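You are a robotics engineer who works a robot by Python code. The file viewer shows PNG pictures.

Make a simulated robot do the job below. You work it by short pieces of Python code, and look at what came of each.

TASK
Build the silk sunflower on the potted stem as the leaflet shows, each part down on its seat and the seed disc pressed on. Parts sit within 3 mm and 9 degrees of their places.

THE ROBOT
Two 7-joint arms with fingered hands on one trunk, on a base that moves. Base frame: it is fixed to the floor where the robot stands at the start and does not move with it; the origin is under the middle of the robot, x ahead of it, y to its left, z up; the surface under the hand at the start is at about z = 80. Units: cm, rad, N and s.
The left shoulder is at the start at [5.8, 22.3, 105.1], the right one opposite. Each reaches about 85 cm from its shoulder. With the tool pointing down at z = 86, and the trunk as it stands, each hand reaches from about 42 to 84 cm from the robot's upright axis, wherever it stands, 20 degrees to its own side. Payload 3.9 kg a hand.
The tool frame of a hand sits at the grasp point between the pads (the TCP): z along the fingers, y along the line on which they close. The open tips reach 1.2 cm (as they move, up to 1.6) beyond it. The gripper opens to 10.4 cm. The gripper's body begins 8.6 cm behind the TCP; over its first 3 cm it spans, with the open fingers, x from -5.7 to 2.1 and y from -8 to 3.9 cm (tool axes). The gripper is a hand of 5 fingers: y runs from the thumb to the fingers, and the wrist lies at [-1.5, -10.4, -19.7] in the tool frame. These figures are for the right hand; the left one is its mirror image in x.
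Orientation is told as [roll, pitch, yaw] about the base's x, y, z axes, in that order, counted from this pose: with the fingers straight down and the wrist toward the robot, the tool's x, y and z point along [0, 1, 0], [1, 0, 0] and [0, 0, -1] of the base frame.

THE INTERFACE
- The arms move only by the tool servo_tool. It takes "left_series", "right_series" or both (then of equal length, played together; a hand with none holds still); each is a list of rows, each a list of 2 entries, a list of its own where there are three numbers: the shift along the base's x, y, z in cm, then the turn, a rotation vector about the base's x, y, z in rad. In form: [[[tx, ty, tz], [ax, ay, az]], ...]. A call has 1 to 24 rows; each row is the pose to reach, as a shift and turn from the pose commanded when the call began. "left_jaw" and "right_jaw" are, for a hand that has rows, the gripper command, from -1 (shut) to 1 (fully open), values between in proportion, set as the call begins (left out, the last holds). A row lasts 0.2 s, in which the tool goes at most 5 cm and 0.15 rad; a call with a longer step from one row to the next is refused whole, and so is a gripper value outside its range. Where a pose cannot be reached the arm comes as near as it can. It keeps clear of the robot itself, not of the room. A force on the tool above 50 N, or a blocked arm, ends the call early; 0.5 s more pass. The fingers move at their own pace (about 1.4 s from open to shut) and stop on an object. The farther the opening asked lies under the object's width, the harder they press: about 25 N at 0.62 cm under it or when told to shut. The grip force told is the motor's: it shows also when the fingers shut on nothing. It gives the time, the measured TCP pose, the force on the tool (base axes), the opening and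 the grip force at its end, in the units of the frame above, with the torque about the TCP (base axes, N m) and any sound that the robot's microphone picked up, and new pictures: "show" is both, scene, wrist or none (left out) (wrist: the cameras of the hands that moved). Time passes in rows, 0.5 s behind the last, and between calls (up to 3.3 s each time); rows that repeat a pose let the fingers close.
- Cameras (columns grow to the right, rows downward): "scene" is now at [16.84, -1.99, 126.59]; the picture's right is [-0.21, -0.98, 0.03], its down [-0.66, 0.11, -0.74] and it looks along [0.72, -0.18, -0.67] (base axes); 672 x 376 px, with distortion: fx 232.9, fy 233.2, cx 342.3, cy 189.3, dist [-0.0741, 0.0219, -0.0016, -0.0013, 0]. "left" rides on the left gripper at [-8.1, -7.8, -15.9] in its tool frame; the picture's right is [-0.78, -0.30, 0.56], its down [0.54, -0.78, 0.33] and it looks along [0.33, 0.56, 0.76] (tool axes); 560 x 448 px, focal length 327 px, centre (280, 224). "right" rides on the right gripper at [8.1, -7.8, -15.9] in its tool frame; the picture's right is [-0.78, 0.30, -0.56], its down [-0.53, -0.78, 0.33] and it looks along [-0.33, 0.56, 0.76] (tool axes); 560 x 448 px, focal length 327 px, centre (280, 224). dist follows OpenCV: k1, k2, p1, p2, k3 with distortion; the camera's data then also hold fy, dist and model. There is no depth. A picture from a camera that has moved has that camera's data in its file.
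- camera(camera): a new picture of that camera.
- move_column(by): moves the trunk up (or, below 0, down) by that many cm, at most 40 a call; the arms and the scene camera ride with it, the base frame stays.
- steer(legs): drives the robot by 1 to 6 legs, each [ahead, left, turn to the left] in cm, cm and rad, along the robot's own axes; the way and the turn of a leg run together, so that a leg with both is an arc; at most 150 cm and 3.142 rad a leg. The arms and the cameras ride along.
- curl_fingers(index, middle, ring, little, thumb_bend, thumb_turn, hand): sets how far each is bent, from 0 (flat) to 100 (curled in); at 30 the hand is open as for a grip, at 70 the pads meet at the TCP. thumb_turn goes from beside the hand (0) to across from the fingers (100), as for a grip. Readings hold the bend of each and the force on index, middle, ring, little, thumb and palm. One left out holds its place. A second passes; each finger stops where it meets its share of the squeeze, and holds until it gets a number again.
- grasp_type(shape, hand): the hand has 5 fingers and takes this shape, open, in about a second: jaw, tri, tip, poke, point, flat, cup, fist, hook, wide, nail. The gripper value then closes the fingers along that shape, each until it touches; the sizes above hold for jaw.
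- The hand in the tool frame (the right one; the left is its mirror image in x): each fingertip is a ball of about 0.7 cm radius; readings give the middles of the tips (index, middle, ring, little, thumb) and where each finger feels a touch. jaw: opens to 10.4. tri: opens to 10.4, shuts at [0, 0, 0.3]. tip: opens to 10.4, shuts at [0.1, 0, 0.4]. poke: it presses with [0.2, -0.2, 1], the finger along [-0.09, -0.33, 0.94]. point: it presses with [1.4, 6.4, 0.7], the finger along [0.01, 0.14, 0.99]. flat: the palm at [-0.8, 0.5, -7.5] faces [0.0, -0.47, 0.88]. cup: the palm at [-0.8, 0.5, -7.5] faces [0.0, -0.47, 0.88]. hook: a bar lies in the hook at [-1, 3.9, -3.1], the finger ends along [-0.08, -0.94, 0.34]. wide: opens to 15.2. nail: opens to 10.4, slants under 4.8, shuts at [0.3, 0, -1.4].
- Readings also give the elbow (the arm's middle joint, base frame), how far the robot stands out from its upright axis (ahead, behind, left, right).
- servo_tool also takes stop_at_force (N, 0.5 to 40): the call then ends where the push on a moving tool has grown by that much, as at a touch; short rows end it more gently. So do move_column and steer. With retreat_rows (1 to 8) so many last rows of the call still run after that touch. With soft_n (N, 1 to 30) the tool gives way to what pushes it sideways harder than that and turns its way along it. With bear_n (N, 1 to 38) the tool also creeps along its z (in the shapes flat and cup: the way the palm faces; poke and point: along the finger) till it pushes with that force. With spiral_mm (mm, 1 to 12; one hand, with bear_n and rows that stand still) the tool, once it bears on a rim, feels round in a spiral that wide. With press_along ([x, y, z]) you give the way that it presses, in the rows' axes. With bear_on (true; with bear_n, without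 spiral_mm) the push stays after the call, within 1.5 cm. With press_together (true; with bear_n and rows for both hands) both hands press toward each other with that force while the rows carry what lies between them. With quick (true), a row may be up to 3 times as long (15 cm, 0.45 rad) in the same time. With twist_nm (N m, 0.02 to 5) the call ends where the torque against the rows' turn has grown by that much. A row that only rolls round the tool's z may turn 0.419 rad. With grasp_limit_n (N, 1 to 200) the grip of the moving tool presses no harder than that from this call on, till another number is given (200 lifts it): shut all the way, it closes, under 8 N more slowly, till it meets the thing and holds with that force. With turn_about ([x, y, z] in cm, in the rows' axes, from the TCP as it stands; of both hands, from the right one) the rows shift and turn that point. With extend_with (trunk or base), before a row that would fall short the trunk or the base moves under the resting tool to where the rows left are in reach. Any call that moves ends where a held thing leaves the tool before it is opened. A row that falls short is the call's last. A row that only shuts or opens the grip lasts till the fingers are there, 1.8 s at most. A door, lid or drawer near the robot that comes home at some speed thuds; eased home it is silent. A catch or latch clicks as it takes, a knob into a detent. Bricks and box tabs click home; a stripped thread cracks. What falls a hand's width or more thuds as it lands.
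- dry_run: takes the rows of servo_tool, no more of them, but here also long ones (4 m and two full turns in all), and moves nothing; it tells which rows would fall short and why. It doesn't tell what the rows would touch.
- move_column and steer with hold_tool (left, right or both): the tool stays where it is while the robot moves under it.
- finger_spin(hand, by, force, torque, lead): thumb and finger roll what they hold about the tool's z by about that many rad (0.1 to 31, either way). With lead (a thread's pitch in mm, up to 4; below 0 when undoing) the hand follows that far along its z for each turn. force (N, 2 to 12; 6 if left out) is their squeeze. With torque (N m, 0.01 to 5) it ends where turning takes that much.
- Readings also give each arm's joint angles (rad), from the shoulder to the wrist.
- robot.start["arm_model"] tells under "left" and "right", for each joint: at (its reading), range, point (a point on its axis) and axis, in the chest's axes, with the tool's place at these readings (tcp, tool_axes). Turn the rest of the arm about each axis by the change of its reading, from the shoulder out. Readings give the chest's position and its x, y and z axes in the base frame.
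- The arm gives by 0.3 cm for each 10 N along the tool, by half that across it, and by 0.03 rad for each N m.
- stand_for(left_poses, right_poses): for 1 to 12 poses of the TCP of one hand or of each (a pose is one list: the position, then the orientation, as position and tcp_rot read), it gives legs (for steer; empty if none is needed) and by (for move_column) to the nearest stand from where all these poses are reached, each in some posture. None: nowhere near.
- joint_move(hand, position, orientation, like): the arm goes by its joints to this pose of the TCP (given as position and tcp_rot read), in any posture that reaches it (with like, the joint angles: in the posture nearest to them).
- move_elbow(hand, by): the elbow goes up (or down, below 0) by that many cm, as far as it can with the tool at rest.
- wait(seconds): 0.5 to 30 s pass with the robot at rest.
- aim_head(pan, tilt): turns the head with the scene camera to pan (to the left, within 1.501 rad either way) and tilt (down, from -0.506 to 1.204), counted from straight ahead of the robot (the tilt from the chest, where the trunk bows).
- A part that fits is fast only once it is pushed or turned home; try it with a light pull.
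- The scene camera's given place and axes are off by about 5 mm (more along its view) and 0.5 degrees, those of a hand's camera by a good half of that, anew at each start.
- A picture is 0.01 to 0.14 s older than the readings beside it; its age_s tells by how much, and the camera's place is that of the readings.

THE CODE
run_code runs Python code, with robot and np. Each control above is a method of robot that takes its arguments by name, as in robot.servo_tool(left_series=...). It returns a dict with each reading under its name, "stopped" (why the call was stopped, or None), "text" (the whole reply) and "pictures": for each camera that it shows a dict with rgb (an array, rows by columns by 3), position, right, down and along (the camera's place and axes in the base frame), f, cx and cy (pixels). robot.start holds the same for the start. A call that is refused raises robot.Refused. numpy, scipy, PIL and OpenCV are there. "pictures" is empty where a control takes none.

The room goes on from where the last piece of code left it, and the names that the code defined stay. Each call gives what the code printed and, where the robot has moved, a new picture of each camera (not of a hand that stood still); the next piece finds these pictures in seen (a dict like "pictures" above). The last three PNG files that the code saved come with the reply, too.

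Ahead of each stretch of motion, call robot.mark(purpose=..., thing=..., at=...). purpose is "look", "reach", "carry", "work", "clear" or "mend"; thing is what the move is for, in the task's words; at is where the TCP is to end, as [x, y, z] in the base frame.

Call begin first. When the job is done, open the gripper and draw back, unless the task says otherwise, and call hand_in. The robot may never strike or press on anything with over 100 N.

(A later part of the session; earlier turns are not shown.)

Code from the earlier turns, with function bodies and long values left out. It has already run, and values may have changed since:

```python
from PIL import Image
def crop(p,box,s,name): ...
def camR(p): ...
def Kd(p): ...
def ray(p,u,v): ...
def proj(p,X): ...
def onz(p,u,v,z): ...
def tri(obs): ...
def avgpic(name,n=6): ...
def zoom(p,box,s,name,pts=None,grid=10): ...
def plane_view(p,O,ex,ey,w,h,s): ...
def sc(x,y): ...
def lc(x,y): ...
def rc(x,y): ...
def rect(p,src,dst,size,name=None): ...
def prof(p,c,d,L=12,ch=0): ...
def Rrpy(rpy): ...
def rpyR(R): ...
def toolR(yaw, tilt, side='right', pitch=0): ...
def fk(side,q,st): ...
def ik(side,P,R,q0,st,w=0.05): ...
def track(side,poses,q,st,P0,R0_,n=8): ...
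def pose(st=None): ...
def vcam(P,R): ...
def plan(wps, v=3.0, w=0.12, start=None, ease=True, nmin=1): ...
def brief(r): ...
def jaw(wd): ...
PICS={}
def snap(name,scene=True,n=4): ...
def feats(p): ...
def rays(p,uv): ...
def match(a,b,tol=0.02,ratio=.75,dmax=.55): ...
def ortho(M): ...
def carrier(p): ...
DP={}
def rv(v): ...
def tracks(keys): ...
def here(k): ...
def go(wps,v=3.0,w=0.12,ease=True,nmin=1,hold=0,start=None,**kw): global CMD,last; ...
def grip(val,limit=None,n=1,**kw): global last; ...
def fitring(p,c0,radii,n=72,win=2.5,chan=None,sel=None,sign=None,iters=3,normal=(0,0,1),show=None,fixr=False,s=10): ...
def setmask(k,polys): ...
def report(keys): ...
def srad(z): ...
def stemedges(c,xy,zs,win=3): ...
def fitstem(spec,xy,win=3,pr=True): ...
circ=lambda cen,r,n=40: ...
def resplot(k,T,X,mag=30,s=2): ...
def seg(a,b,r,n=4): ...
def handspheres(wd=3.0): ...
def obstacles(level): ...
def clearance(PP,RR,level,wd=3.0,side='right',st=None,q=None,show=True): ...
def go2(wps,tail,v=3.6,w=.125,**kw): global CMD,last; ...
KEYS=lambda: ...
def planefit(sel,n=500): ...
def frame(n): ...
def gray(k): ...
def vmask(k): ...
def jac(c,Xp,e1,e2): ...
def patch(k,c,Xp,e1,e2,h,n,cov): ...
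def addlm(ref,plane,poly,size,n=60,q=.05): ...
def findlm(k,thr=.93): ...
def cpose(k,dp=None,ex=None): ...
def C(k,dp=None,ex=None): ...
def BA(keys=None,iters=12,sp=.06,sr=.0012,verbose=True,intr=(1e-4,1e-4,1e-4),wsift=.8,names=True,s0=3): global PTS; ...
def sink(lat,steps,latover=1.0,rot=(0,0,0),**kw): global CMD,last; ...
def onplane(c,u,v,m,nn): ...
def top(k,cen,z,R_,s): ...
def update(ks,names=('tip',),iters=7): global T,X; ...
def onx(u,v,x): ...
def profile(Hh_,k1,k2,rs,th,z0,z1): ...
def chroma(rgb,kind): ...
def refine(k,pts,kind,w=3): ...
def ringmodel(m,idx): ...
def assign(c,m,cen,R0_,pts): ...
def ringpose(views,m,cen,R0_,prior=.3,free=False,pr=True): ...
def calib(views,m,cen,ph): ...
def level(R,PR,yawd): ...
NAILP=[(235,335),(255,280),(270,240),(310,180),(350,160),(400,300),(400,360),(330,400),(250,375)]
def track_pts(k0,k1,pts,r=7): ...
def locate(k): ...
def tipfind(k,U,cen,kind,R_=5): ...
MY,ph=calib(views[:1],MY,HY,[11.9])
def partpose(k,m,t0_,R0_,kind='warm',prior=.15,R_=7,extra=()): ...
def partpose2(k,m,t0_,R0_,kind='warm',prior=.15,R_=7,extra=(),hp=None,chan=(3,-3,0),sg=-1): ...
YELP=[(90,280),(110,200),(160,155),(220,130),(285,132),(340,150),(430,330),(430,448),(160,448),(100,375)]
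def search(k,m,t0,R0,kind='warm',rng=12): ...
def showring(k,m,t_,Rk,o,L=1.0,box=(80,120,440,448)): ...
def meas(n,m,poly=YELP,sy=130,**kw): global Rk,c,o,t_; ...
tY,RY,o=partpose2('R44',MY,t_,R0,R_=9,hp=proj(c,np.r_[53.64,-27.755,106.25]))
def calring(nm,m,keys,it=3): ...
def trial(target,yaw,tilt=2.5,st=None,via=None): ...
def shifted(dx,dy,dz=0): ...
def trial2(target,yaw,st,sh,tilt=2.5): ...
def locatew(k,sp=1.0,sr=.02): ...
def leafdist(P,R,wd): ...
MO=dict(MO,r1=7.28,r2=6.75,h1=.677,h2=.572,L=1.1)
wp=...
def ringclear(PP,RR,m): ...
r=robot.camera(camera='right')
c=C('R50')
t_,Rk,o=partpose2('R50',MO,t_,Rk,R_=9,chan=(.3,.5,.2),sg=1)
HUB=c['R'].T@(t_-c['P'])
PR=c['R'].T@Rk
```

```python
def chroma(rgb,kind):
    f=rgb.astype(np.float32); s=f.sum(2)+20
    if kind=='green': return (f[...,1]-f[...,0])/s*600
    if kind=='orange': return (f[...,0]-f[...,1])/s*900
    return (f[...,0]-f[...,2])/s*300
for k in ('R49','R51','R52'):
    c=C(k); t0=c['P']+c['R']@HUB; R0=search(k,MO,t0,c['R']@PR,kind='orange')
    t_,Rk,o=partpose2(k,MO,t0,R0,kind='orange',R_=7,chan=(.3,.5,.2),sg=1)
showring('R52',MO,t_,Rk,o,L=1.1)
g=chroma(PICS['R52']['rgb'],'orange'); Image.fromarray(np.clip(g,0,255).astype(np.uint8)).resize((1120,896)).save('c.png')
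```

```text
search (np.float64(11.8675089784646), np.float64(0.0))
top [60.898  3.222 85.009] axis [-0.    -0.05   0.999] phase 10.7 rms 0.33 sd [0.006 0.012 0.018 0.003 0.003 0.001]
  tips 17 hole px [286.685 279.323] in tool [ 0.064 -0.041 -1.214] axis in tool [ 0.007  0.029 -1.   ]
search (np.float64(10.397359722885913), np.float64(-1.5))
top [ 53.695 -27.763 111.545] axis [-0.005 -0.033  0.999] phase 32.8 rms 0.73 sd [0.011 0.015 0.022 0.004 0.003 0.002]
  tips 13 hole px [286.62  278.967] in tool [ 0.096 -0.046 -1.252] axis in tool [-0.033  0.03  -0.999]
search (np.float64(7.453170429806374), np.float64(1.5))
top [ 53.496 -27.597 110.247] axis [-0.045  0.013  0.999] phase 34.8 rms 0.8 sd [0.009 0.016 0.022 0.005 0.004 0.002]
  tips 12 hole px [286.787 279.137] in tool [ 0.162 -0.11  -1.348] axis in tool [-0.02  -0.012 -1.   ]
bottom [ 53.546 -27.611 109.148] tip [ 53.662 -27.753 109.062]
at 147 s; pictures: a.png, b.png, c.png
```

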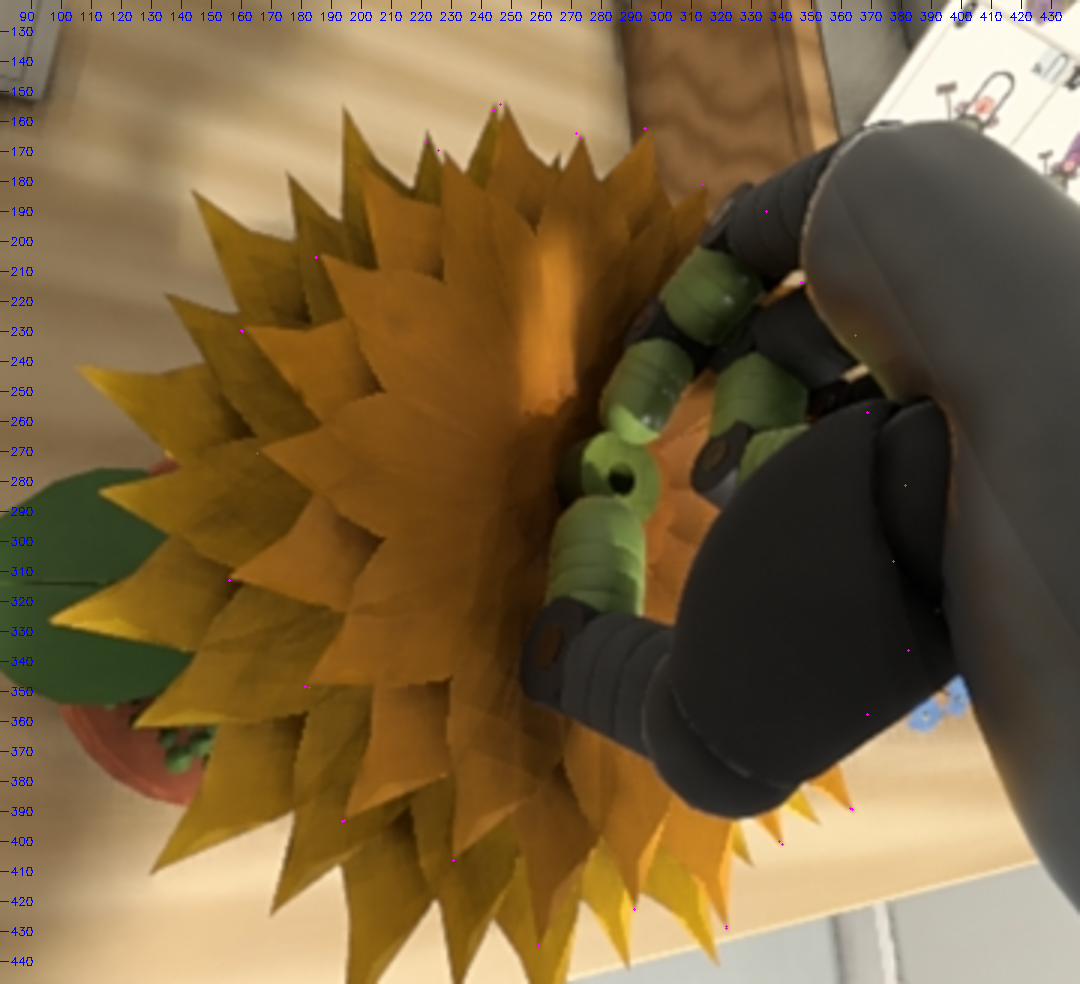

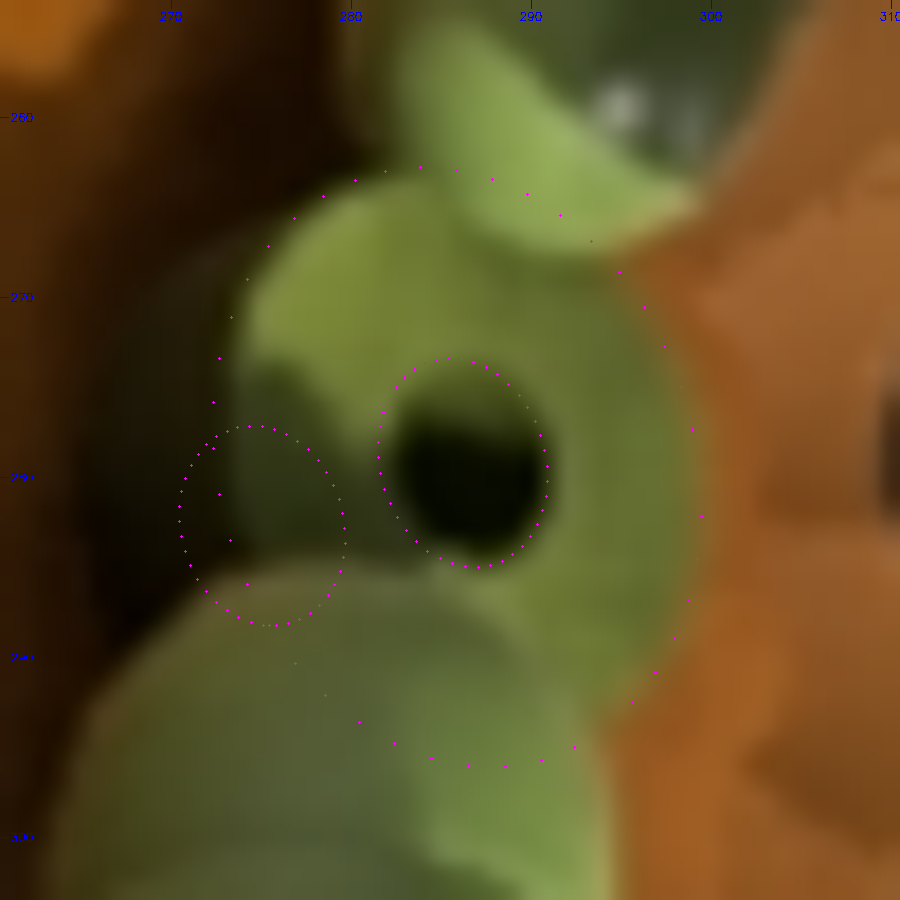

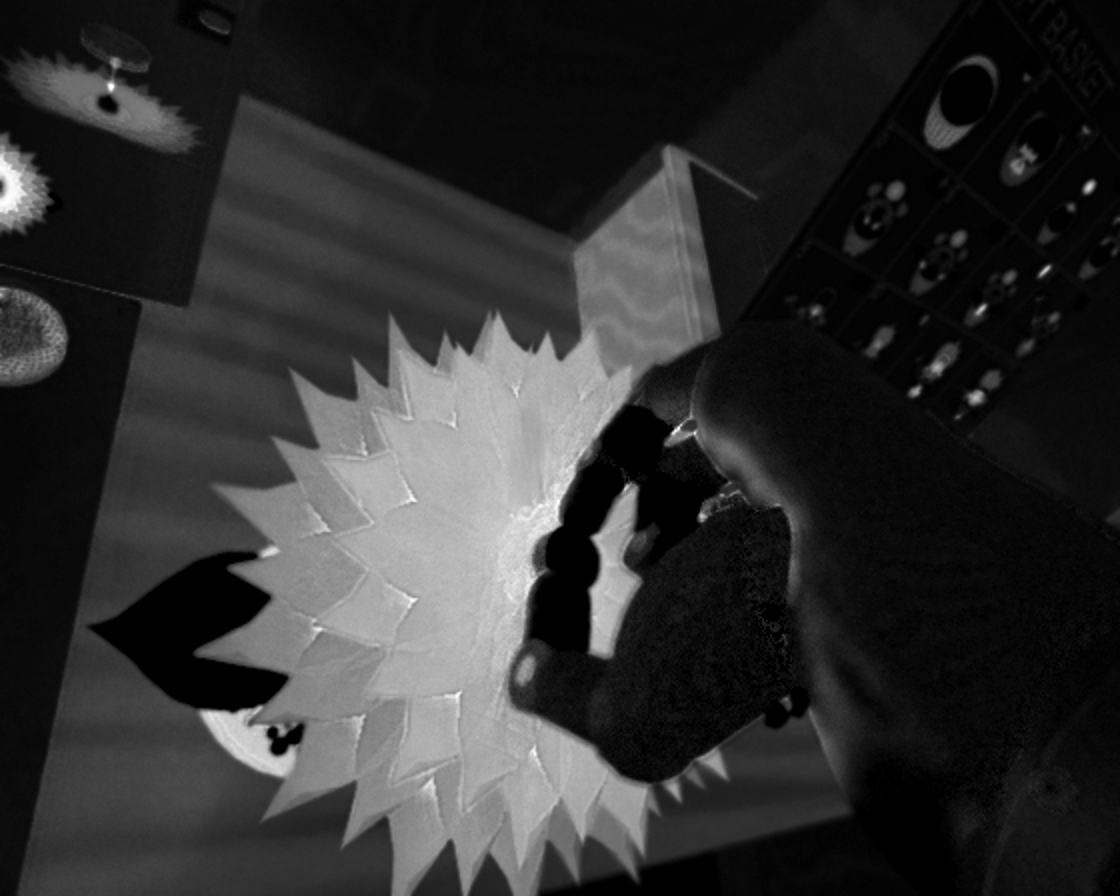

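```python
sink([.05,-.01],[.08,.12,.2,.25,.3,.3],latover=.2,rot=(.008,.03,-.015),stop_at_force=2.8)
meas('53',MO)
```

```text
t 148.3 stopped stopped in row 4 (right hand): the force on the tool changed by as much as was asked; the commanded pose now lies on the row's line, as far along as the tool got P [53.54, -27.67, 108.87] rpy [-0.022, -0.009, -0.233] F [1.4, -0.8, 0.4] T [0.01, -0.03, -0.01] w 1.23 grip 4.6 [4.9, 0.0, 0.1, 0.0, 3.3, 0.0]
  tips [0.35, 1.38, -1.35] [0.15, -1.44, -1.54] q [2.121, 1.047, -1.372, 1.367, -1.843, 1.573, -2.653] chest [-2.18, 16.09, 105.93]
  EXTRA ['right_touch: [[0.12, 0.79, -0.75], -, -, -, [-0.07, -0.99, -0.87]]', "right joints allow a turn about the tool's z of: [1.745, -0.175]", "stopped in row 4 (right hand): the force on the tool changed by as much as was asked; the commanded pose now lies on the row's line, as far along as the tool got"]
  moved [-0.05  0.14 -0.01] asked [0.05, -0.01, -1.25]
R53 61 lm [ 0.04 -0.01  0.04] [-0.5  0.3 -1.4] med 0.03 [ 53.661 -27.763 108.794]
S53 78 lm [ 0.02 -0.02 -0.01] [ 0.  -0.  -0.1] med 0.05 [ 12.604  14.133 126.806]
search (np.float64(4.295836543402052), np.float64(3.0))
top [ 53.562 -27.557 110.167] axis [ 0.033 -0.048  0.998] phase 36.2 rms 1.15 sd [0.02  0.03  0.04  0.016 0.009 0.005]
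  tips 6 hole px [286.514 279.746] in tool [ 0.146 -0.132 -1.377] axis in tool [-0.061  0.053 -0.997]
bottom [ 53.529 -27.51  109.169] tip [ 53.662 -27.753 109.062]
at 148 s; pictures: scene, a.png, b.png, c.png
```

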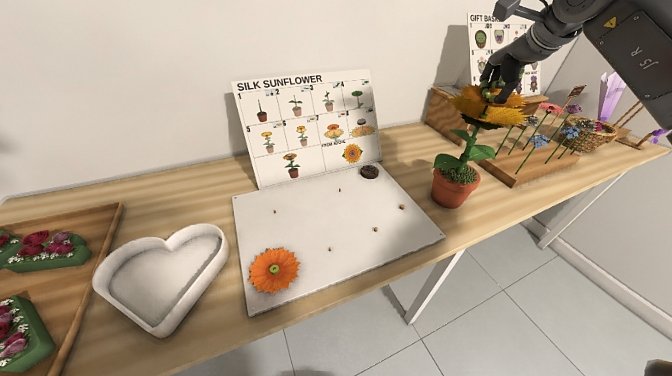

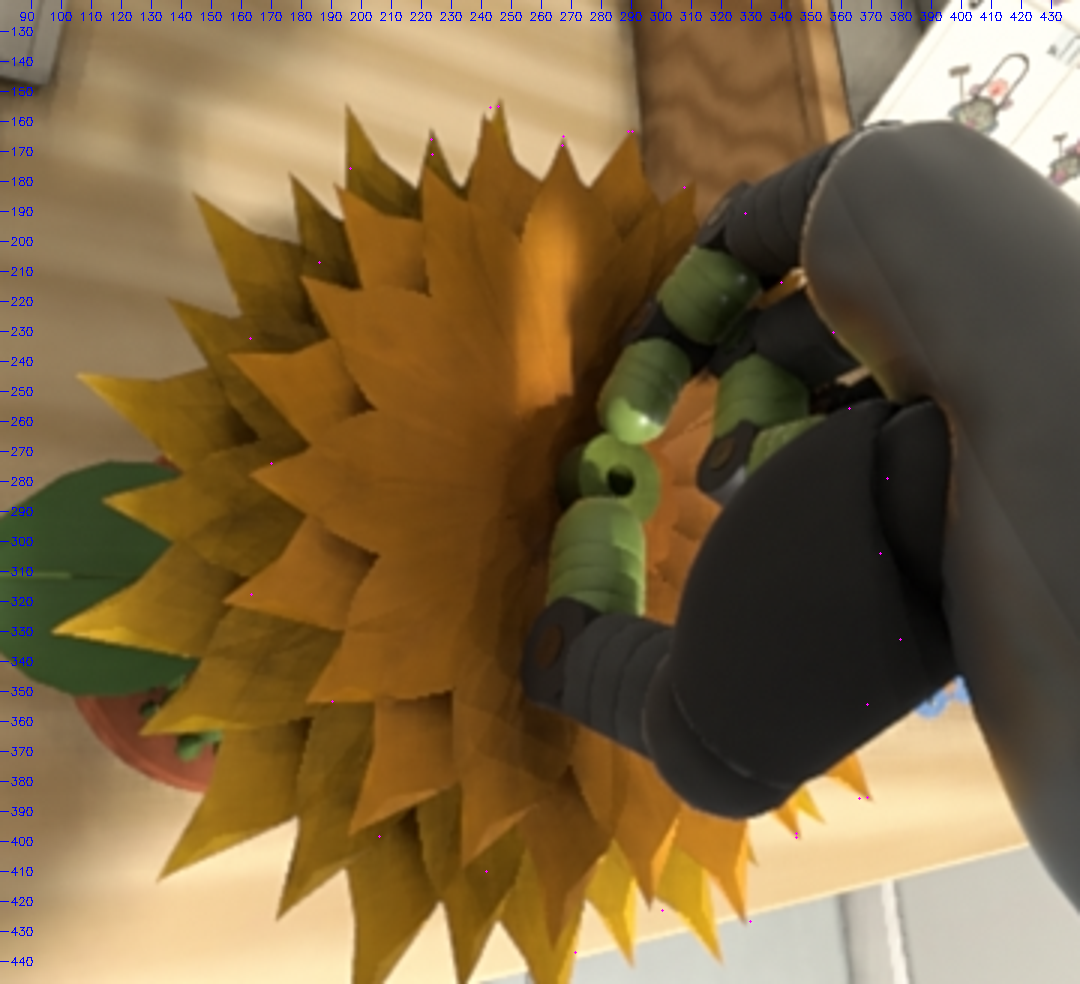

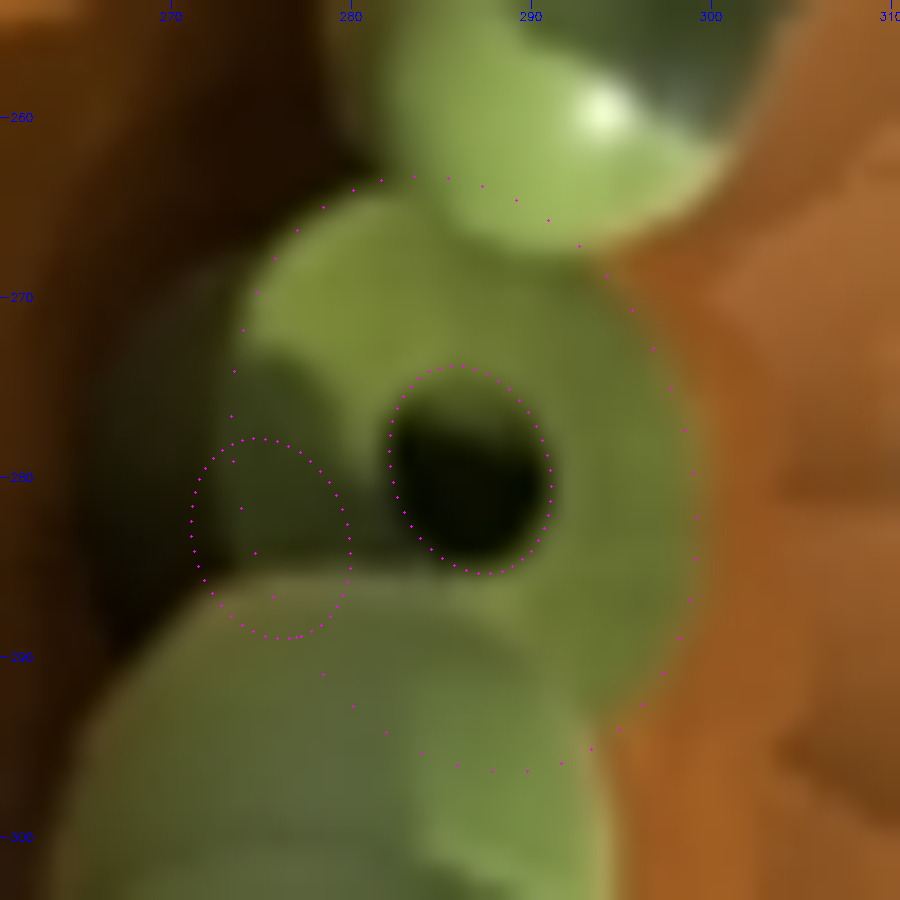

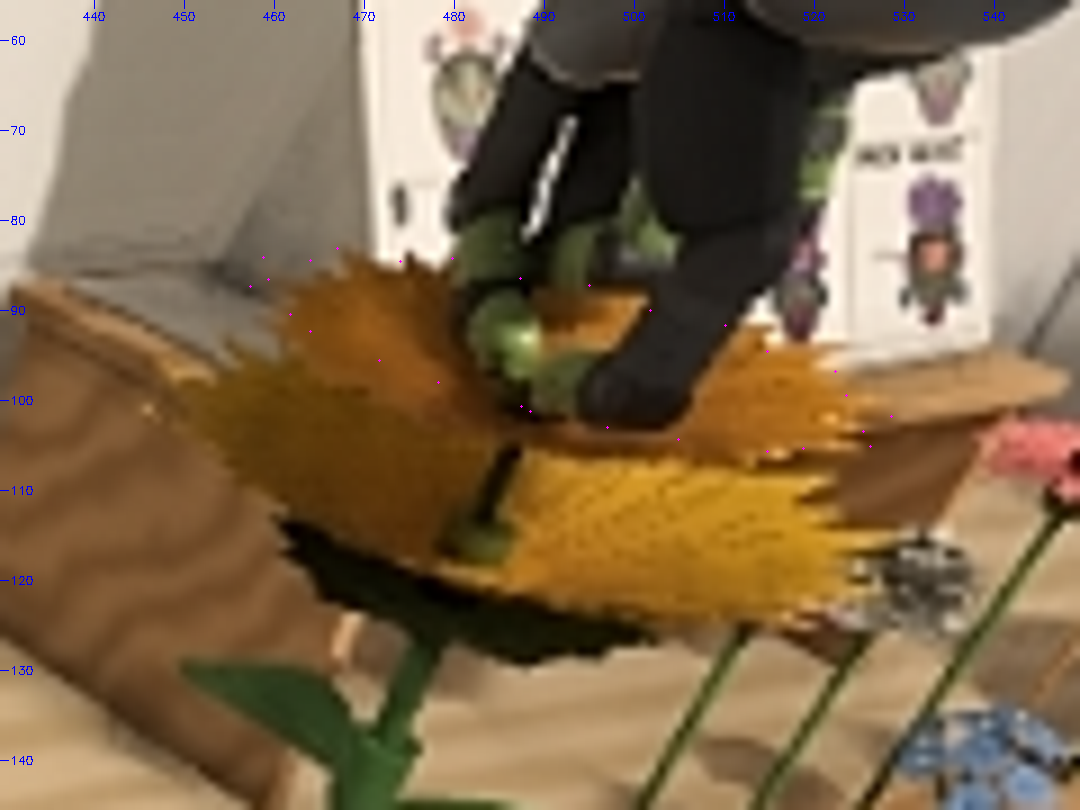

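```python
c=C('R53')
Z=np.array([(335,185),(301,277),(228,354),(252,475),(226,600),(307,700),(350,835),(463,866),(556,955),(651,906),(747,922),(797,836),(870,799),(499,101),(564,139),(634,130),(694,187)],float)
U=(Z+.5)/3-.5+[80,120]
t0=c['P']+c['R']@np.array([.04,0,-1.15]); R0=rv([0,0,np.radians(37)])
t_,Rk=ringpose([(c,U,np.array([286.5,279.7]))],MO,t0,R0,prior=.15)
print('in tool',c['R'].T@(t_-c['P']),c['R'].T@Rk[:,2]); showring('R53',MO,t_,Rk,U,L=1.1)
# the yellow ring as a check of where the stem is now
U2=proj(c,tY+ringmodel(MY,np.arange(30))@RY.T); o2=tipfind('R53',U2,proj(c,tY+[0,0,1.6]),'warm',5); print(len(o2)); 
for k in ('R51','R52','R53'):
    ck=C(k); U2=proj(ck,tY+ringmodel(MY,np.arange(30))@RY.T); o2=tipfind(k,U2,proj(ck,tY+[0,0,1.6]),'warm',5)
    o2=o2[(o2[:,0]<200)&(o2[:,1]<440)]; I=assign(ck,MY,tY,RY,o2); print(k,np.c_[o2,o2-U2[I]].round(1).tolist())
```

```text
top [ 53.577 -27.597 110.104] axis [-0.01   0.058  0.998] phase 35.9 rms 0.8 sd [0.008 0.013 0.019 0.004 0.003 0.001]
in tool [ 0.112 -0.108 -1.313] [ 0.031 -0.014 -0.999]
bottom [ 53.589 -27.66  109.006] tip [ 53.662 -27.753 109.062]
17
R51 [[184.4, 171.0, 0.8, 0.6], [166.8, 193.0, 0.9, 1.3], [135.4, 198.6, 0.2, -0.3], [127.3, 231.5, 0.2, 0.2], [99.1, 255.6, -0.2, -0.1], [104.7, 293.8, -2.6, -0.2], [88.7, 334.5, -3.3, 0.3], [116.4, 366.5, -2.0, 0.6], [122.7, 410.7, -0.3, -0.4], [160.5, 423.1, -0.1, -0.8]]
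R52 [[194.6, 157.6, 0.7, 0.9], [176.2, 179.4, 0.6, 1.2], [145.1, 185.2, 1.0, 0.8], [136.0, 218.7, 0.4, 0.5], [106.4, 242.7, -0.3, -0.3], [112.6, 283.7, -2.4, -0.1], [95.7, 326.8, -3.4, 0.5], [122.5, 360.9, -4.3, 0.1], [131.4, 408.9, -0.5, -0.4], [171.0, 422.4, -0.3, -0.8]]
R53 [[195.6, 157.0, 0.7, 0.9], [177.3, 179.5, 0.8, 1.2], [145.2, 185.7, 0.5, 0.4], [136.6, 220.2, 0.3, 0.4], [107.3, 245.5, -0.1, -0.1], [114.0, 286.5, -2.1, -0.1], [96.9, 330.2, -3.6, 0.6], [125.5, 362.3, -3.0, -1.3], [133.9, 411.2, -0.1, -0.7], [172.7, 424.4, -0.6, -0.5]]
at 148 s; pictures: a.png, b.png, c.png
```

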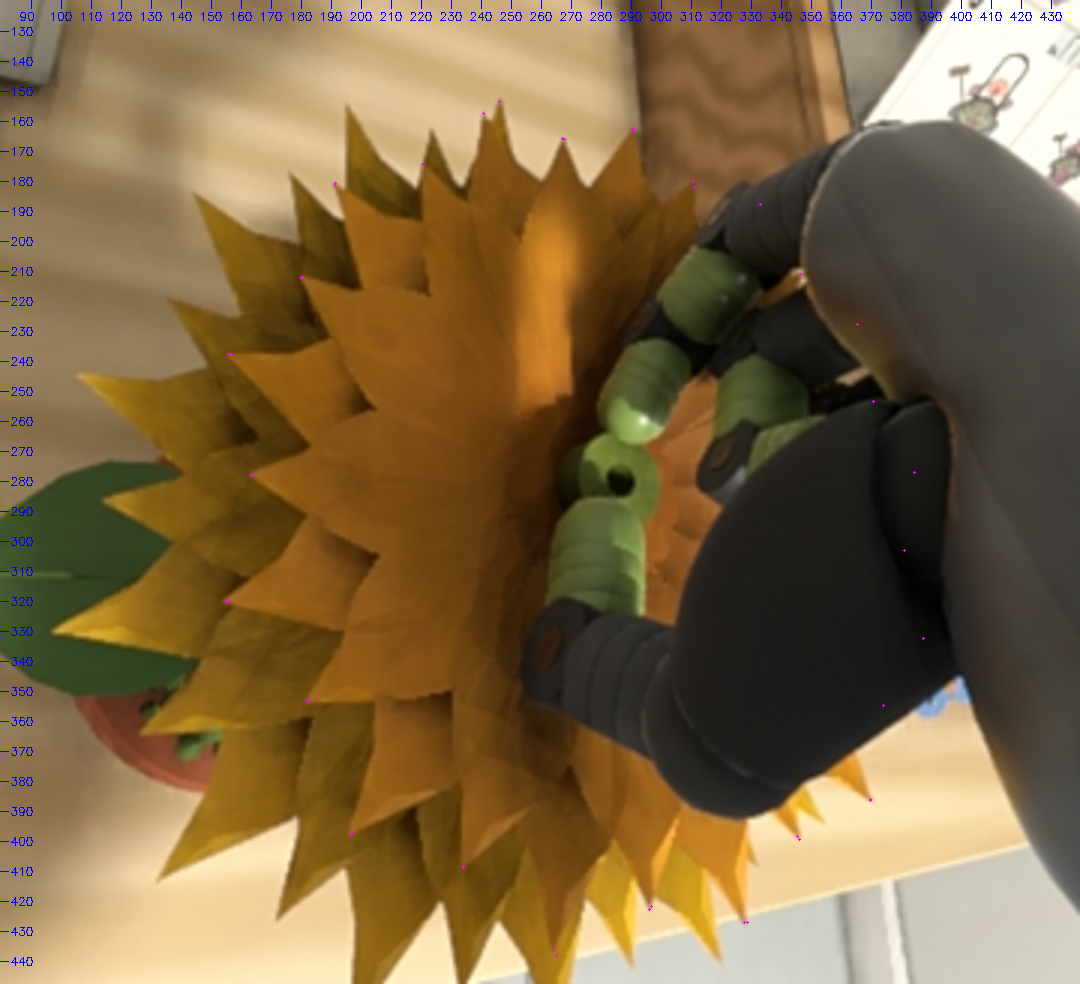

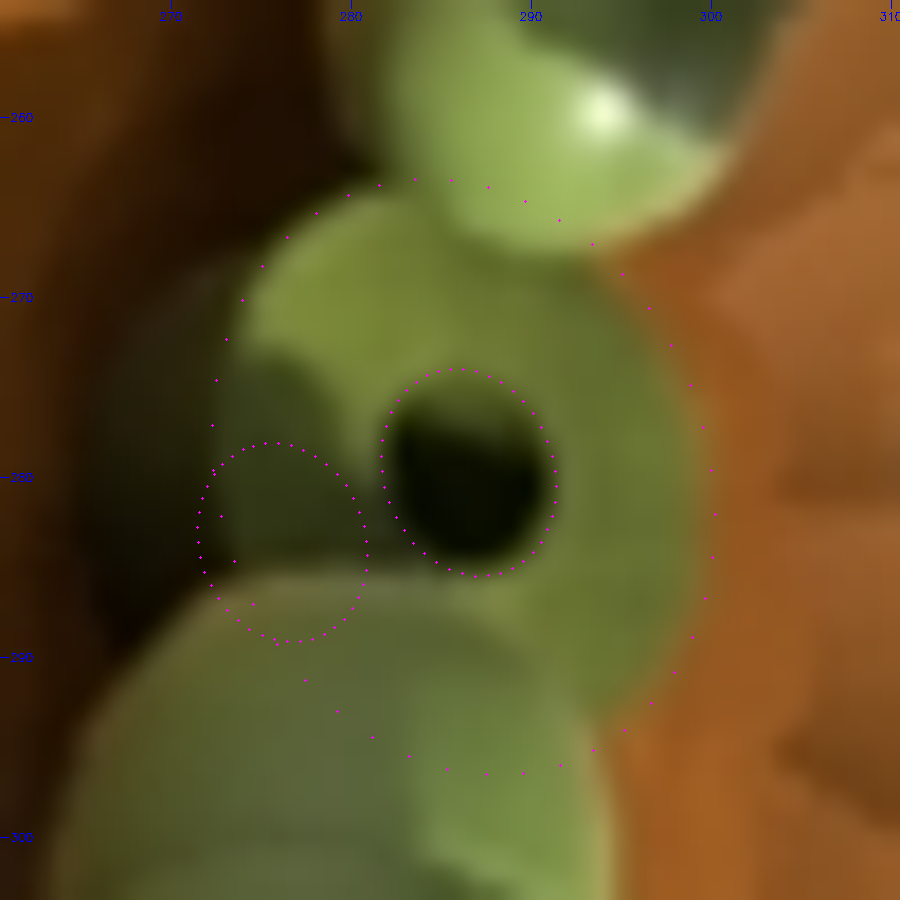

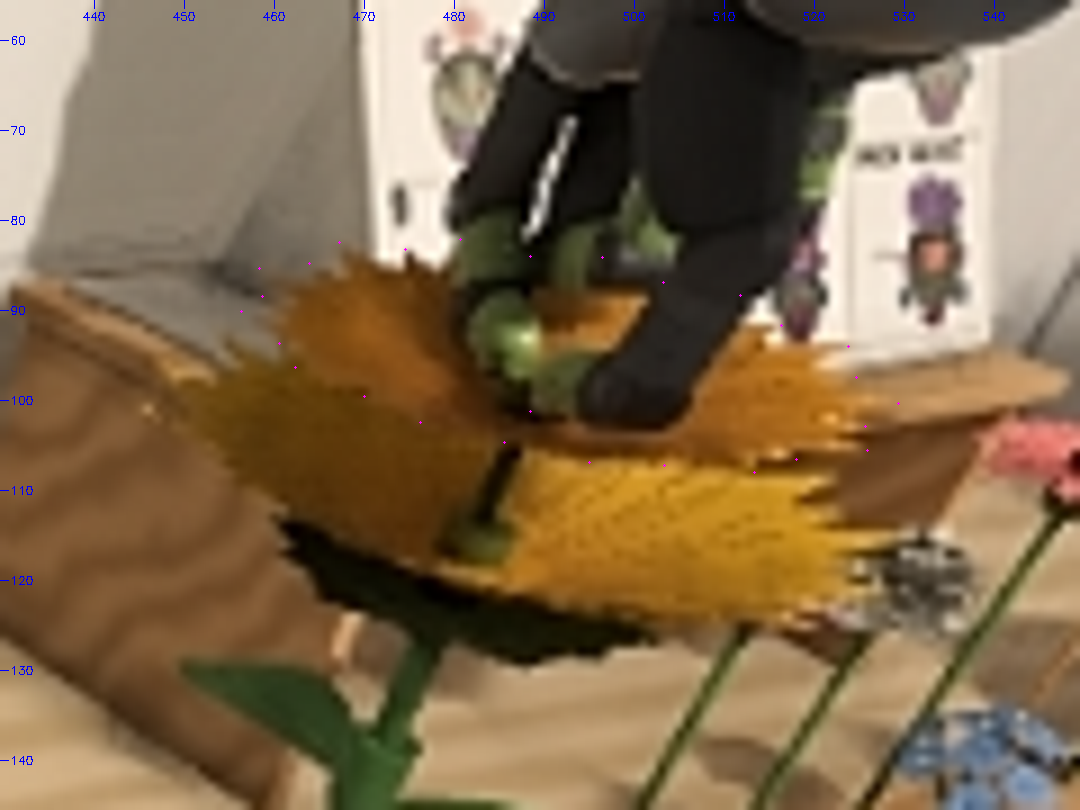

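```python
HUB=np.array([.07,-.05,-1.22]); PR=c['R'].T@Rk
sink([.07,-.09],[.03,.06,.12,.2,.25,.3,.3],latover=.09,stop_at_force=3)
def meas2(n,m,kind='orange',**kw):
    global c,t_,Rk,o
    snap(n); k='R'+n
    setmask(k,[YELP,NAILP]); setmask('S'+n,[[(445,70),(470,50),(490,0),(672,0),(672,160),(560,110),(535,135),(445,135)]])
    locate(k); locate('S'+n)
    c=C(k); t0=c['P']+c['R']@HUB; R0=search(k,m,t0,c['R']@PR,kind=kind)
    t_,Rk,o=partpose2(k,m,t0,R0,kind=kind,R_=7,chan=(.3,.5,.2),sg=1,**kw)
    showring(k,m,t_,Rk,o,L=m['L'])
meas2('54',MO)
```

```text
t 150.2 stopped None P [53.85, -27.89, 107.49] rpy [-0.022, -0.009, -0.235] F [-1.1, -0.2, 1.2] T [0.02, -0.01, 0.0] w 1.3 grip 3.0 [2.9, 0.0, 0.0, 0.0, 3.5, 0.0]
  tips [0.28, 1.3, -1.36] [0.15, -1.44, -1.54] q [2.094, 1.065, -1.375, 1.391, -1.847, 1.548, -2.641] chest [-2.2, 16.1, 105.93]
  EXTRA ['right_touch: [[0.06, 0.77, -0.91], -, -, -, [-0.02, -0.97, -0.89]]', "right joints allow a turn about the tool's z of: [1.92, -0.175]"]
  moved [ 0.31 -0.22 -1.38] asked [0.07, -0.09, -1.26]
R54 59 lm [-0.11 -0.04 -0.01] [-1.2  0.8 -1.4] med 0.03 [ 53.76  -27.855 107.541]
S54 79 lm [ 0.01 -0.01 -0.  ] [-0.   0.1  0.1] med 0.06 [ 12.56   14.146 126.827]
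search (np.float64(3.532261499476575), np.float64(-4.5))
top [ 53.489 -27.423 109.289] axis [-0.016  0.047  0.999] phase 31.6 rms 1.16 sd [0.021 0.035 0.05  0.017 0.011 0.006]
  tips 6 hole px [287.097 280.224] in tool [ 0.316 -0.349 -1.759] axis in tool [ 0.019 -0.018 -1.   ]
bottom [ 53.507 -27.474 108.19 ] tip [ 53.662 -27.753 109.062]
at 150 s; pictures: scene, right, a.png, b.png, c.png
```

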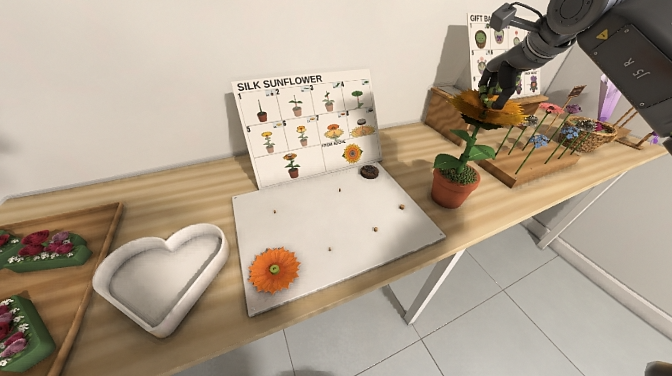

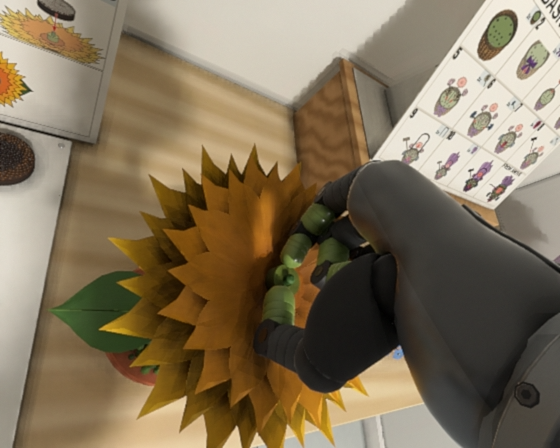

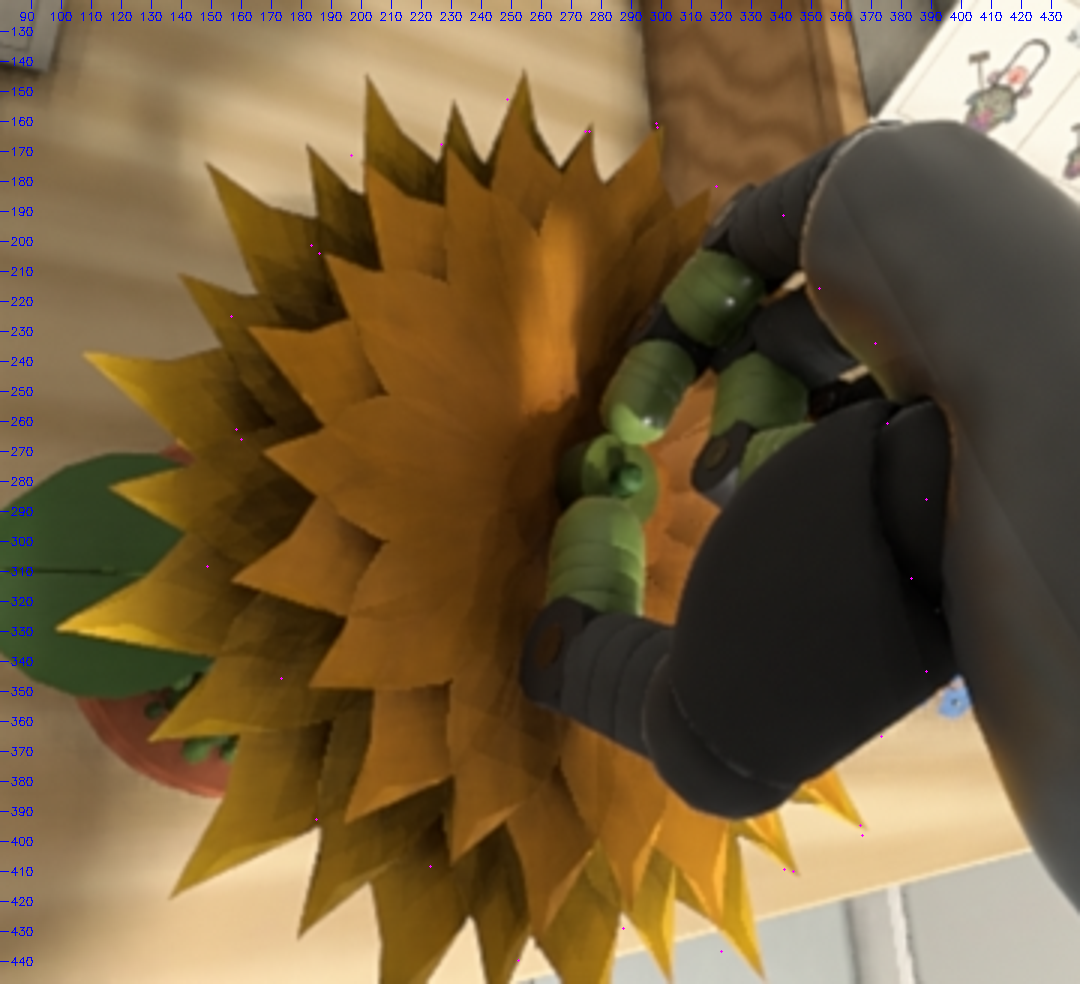

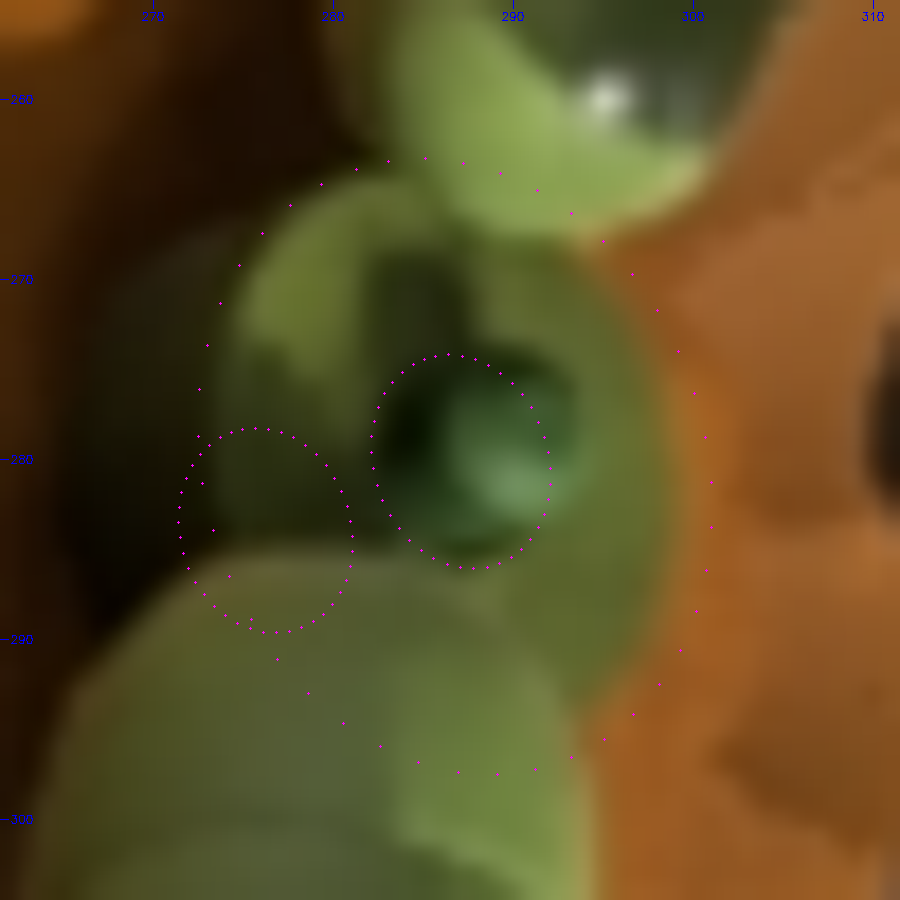

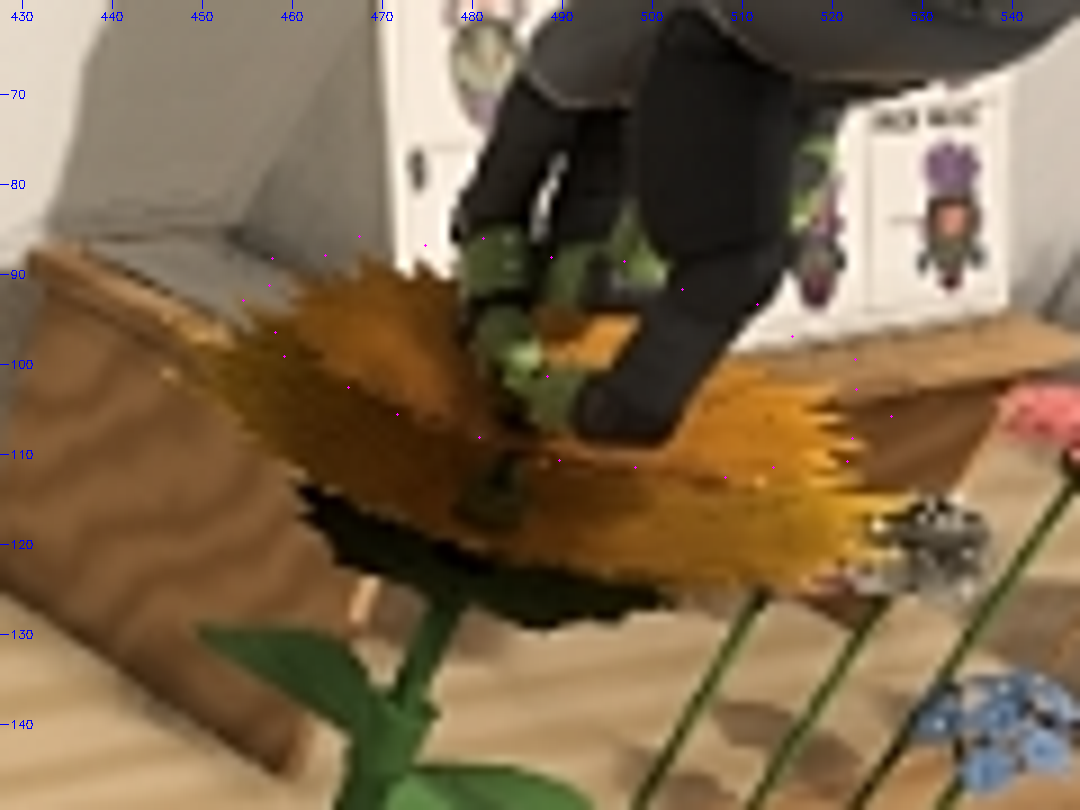

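```python
sink([-.035,.02],[.15,.25,.3,.25,.2,.15,.15,.15,.15],latover=.4,stop_at_force=2.5)
snap('55'); setmask('R55',[YELP,NAILP]); setmask('S55',[[(445,70),(470,50),(490,0),(672,0),(672,160),(560,110),(535,135),(445,135)]]); locate('R55'); locate('S55')
c=C('R55'); t_=c['P']+c['R']@np.array([.05,-.02,-1.19]); print(t_)
showring('R55',MO,t_,rv([0,0,np.radians(33.5)]),np.zeros((0,2)),L=1.1)
```

```text
t 152.6 stopped stopped in row 9 (right hand): the force on the tool changed by as much as was asked; the commanded pose now lies on the row's line, as far along as the tool got P [53.56, -27.9, 106.05] rpy [-0.022, -0.009, -0.233] F [0.3, 0.9, 0.7] T [-0.02, -0.01, -0.01] w 1.33 grip 3.9 [4.5, 0.1, 0.0, 0.0, 3.6, 0.0]
  tips [0.28, 1.3, -1.36] [0.33, -1.5, -1.53] q [2.066, 1.089, -1.379, 1.428, -1.852, 1.522, -2.623] chest [-2.2, 16.12, 105.93]
  EXTRA ['right_touch: [[0.05, 0.81, -0.95], -, -, -, [-0.04, -0.89, -0.94]]', "right joints allow a turn about the tool's z of: [1.92, -0.175]", "stopped in row 9 (right hand): the force on the tool changed by as much as was asked; the commanded pose now lies on the row's line, as far along as the tool got"]
  moved [-0.29 -0.01 -1.44] asked [-0.035, 0.02, -1.7499999999999996]
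R55 60 lm [0.07 0.01 0.  ] [ 0.2  0.5 -2.2] med 0.03 [ 53.648 -27.864 106.043]
S55 82 lm [ 0.03 -0.02 -0.  ] [-0.1  0.1  0.2] med 0.06 [ 12.578  14.159 126.827]
[ 53.636 -27.782 107.231]
bottom [ 53.636 -27.782 106.131] tip [ 53.662 -27.753 109.062]
at 153 s; pictures: scene, right, a.png, b.png, c.png
```

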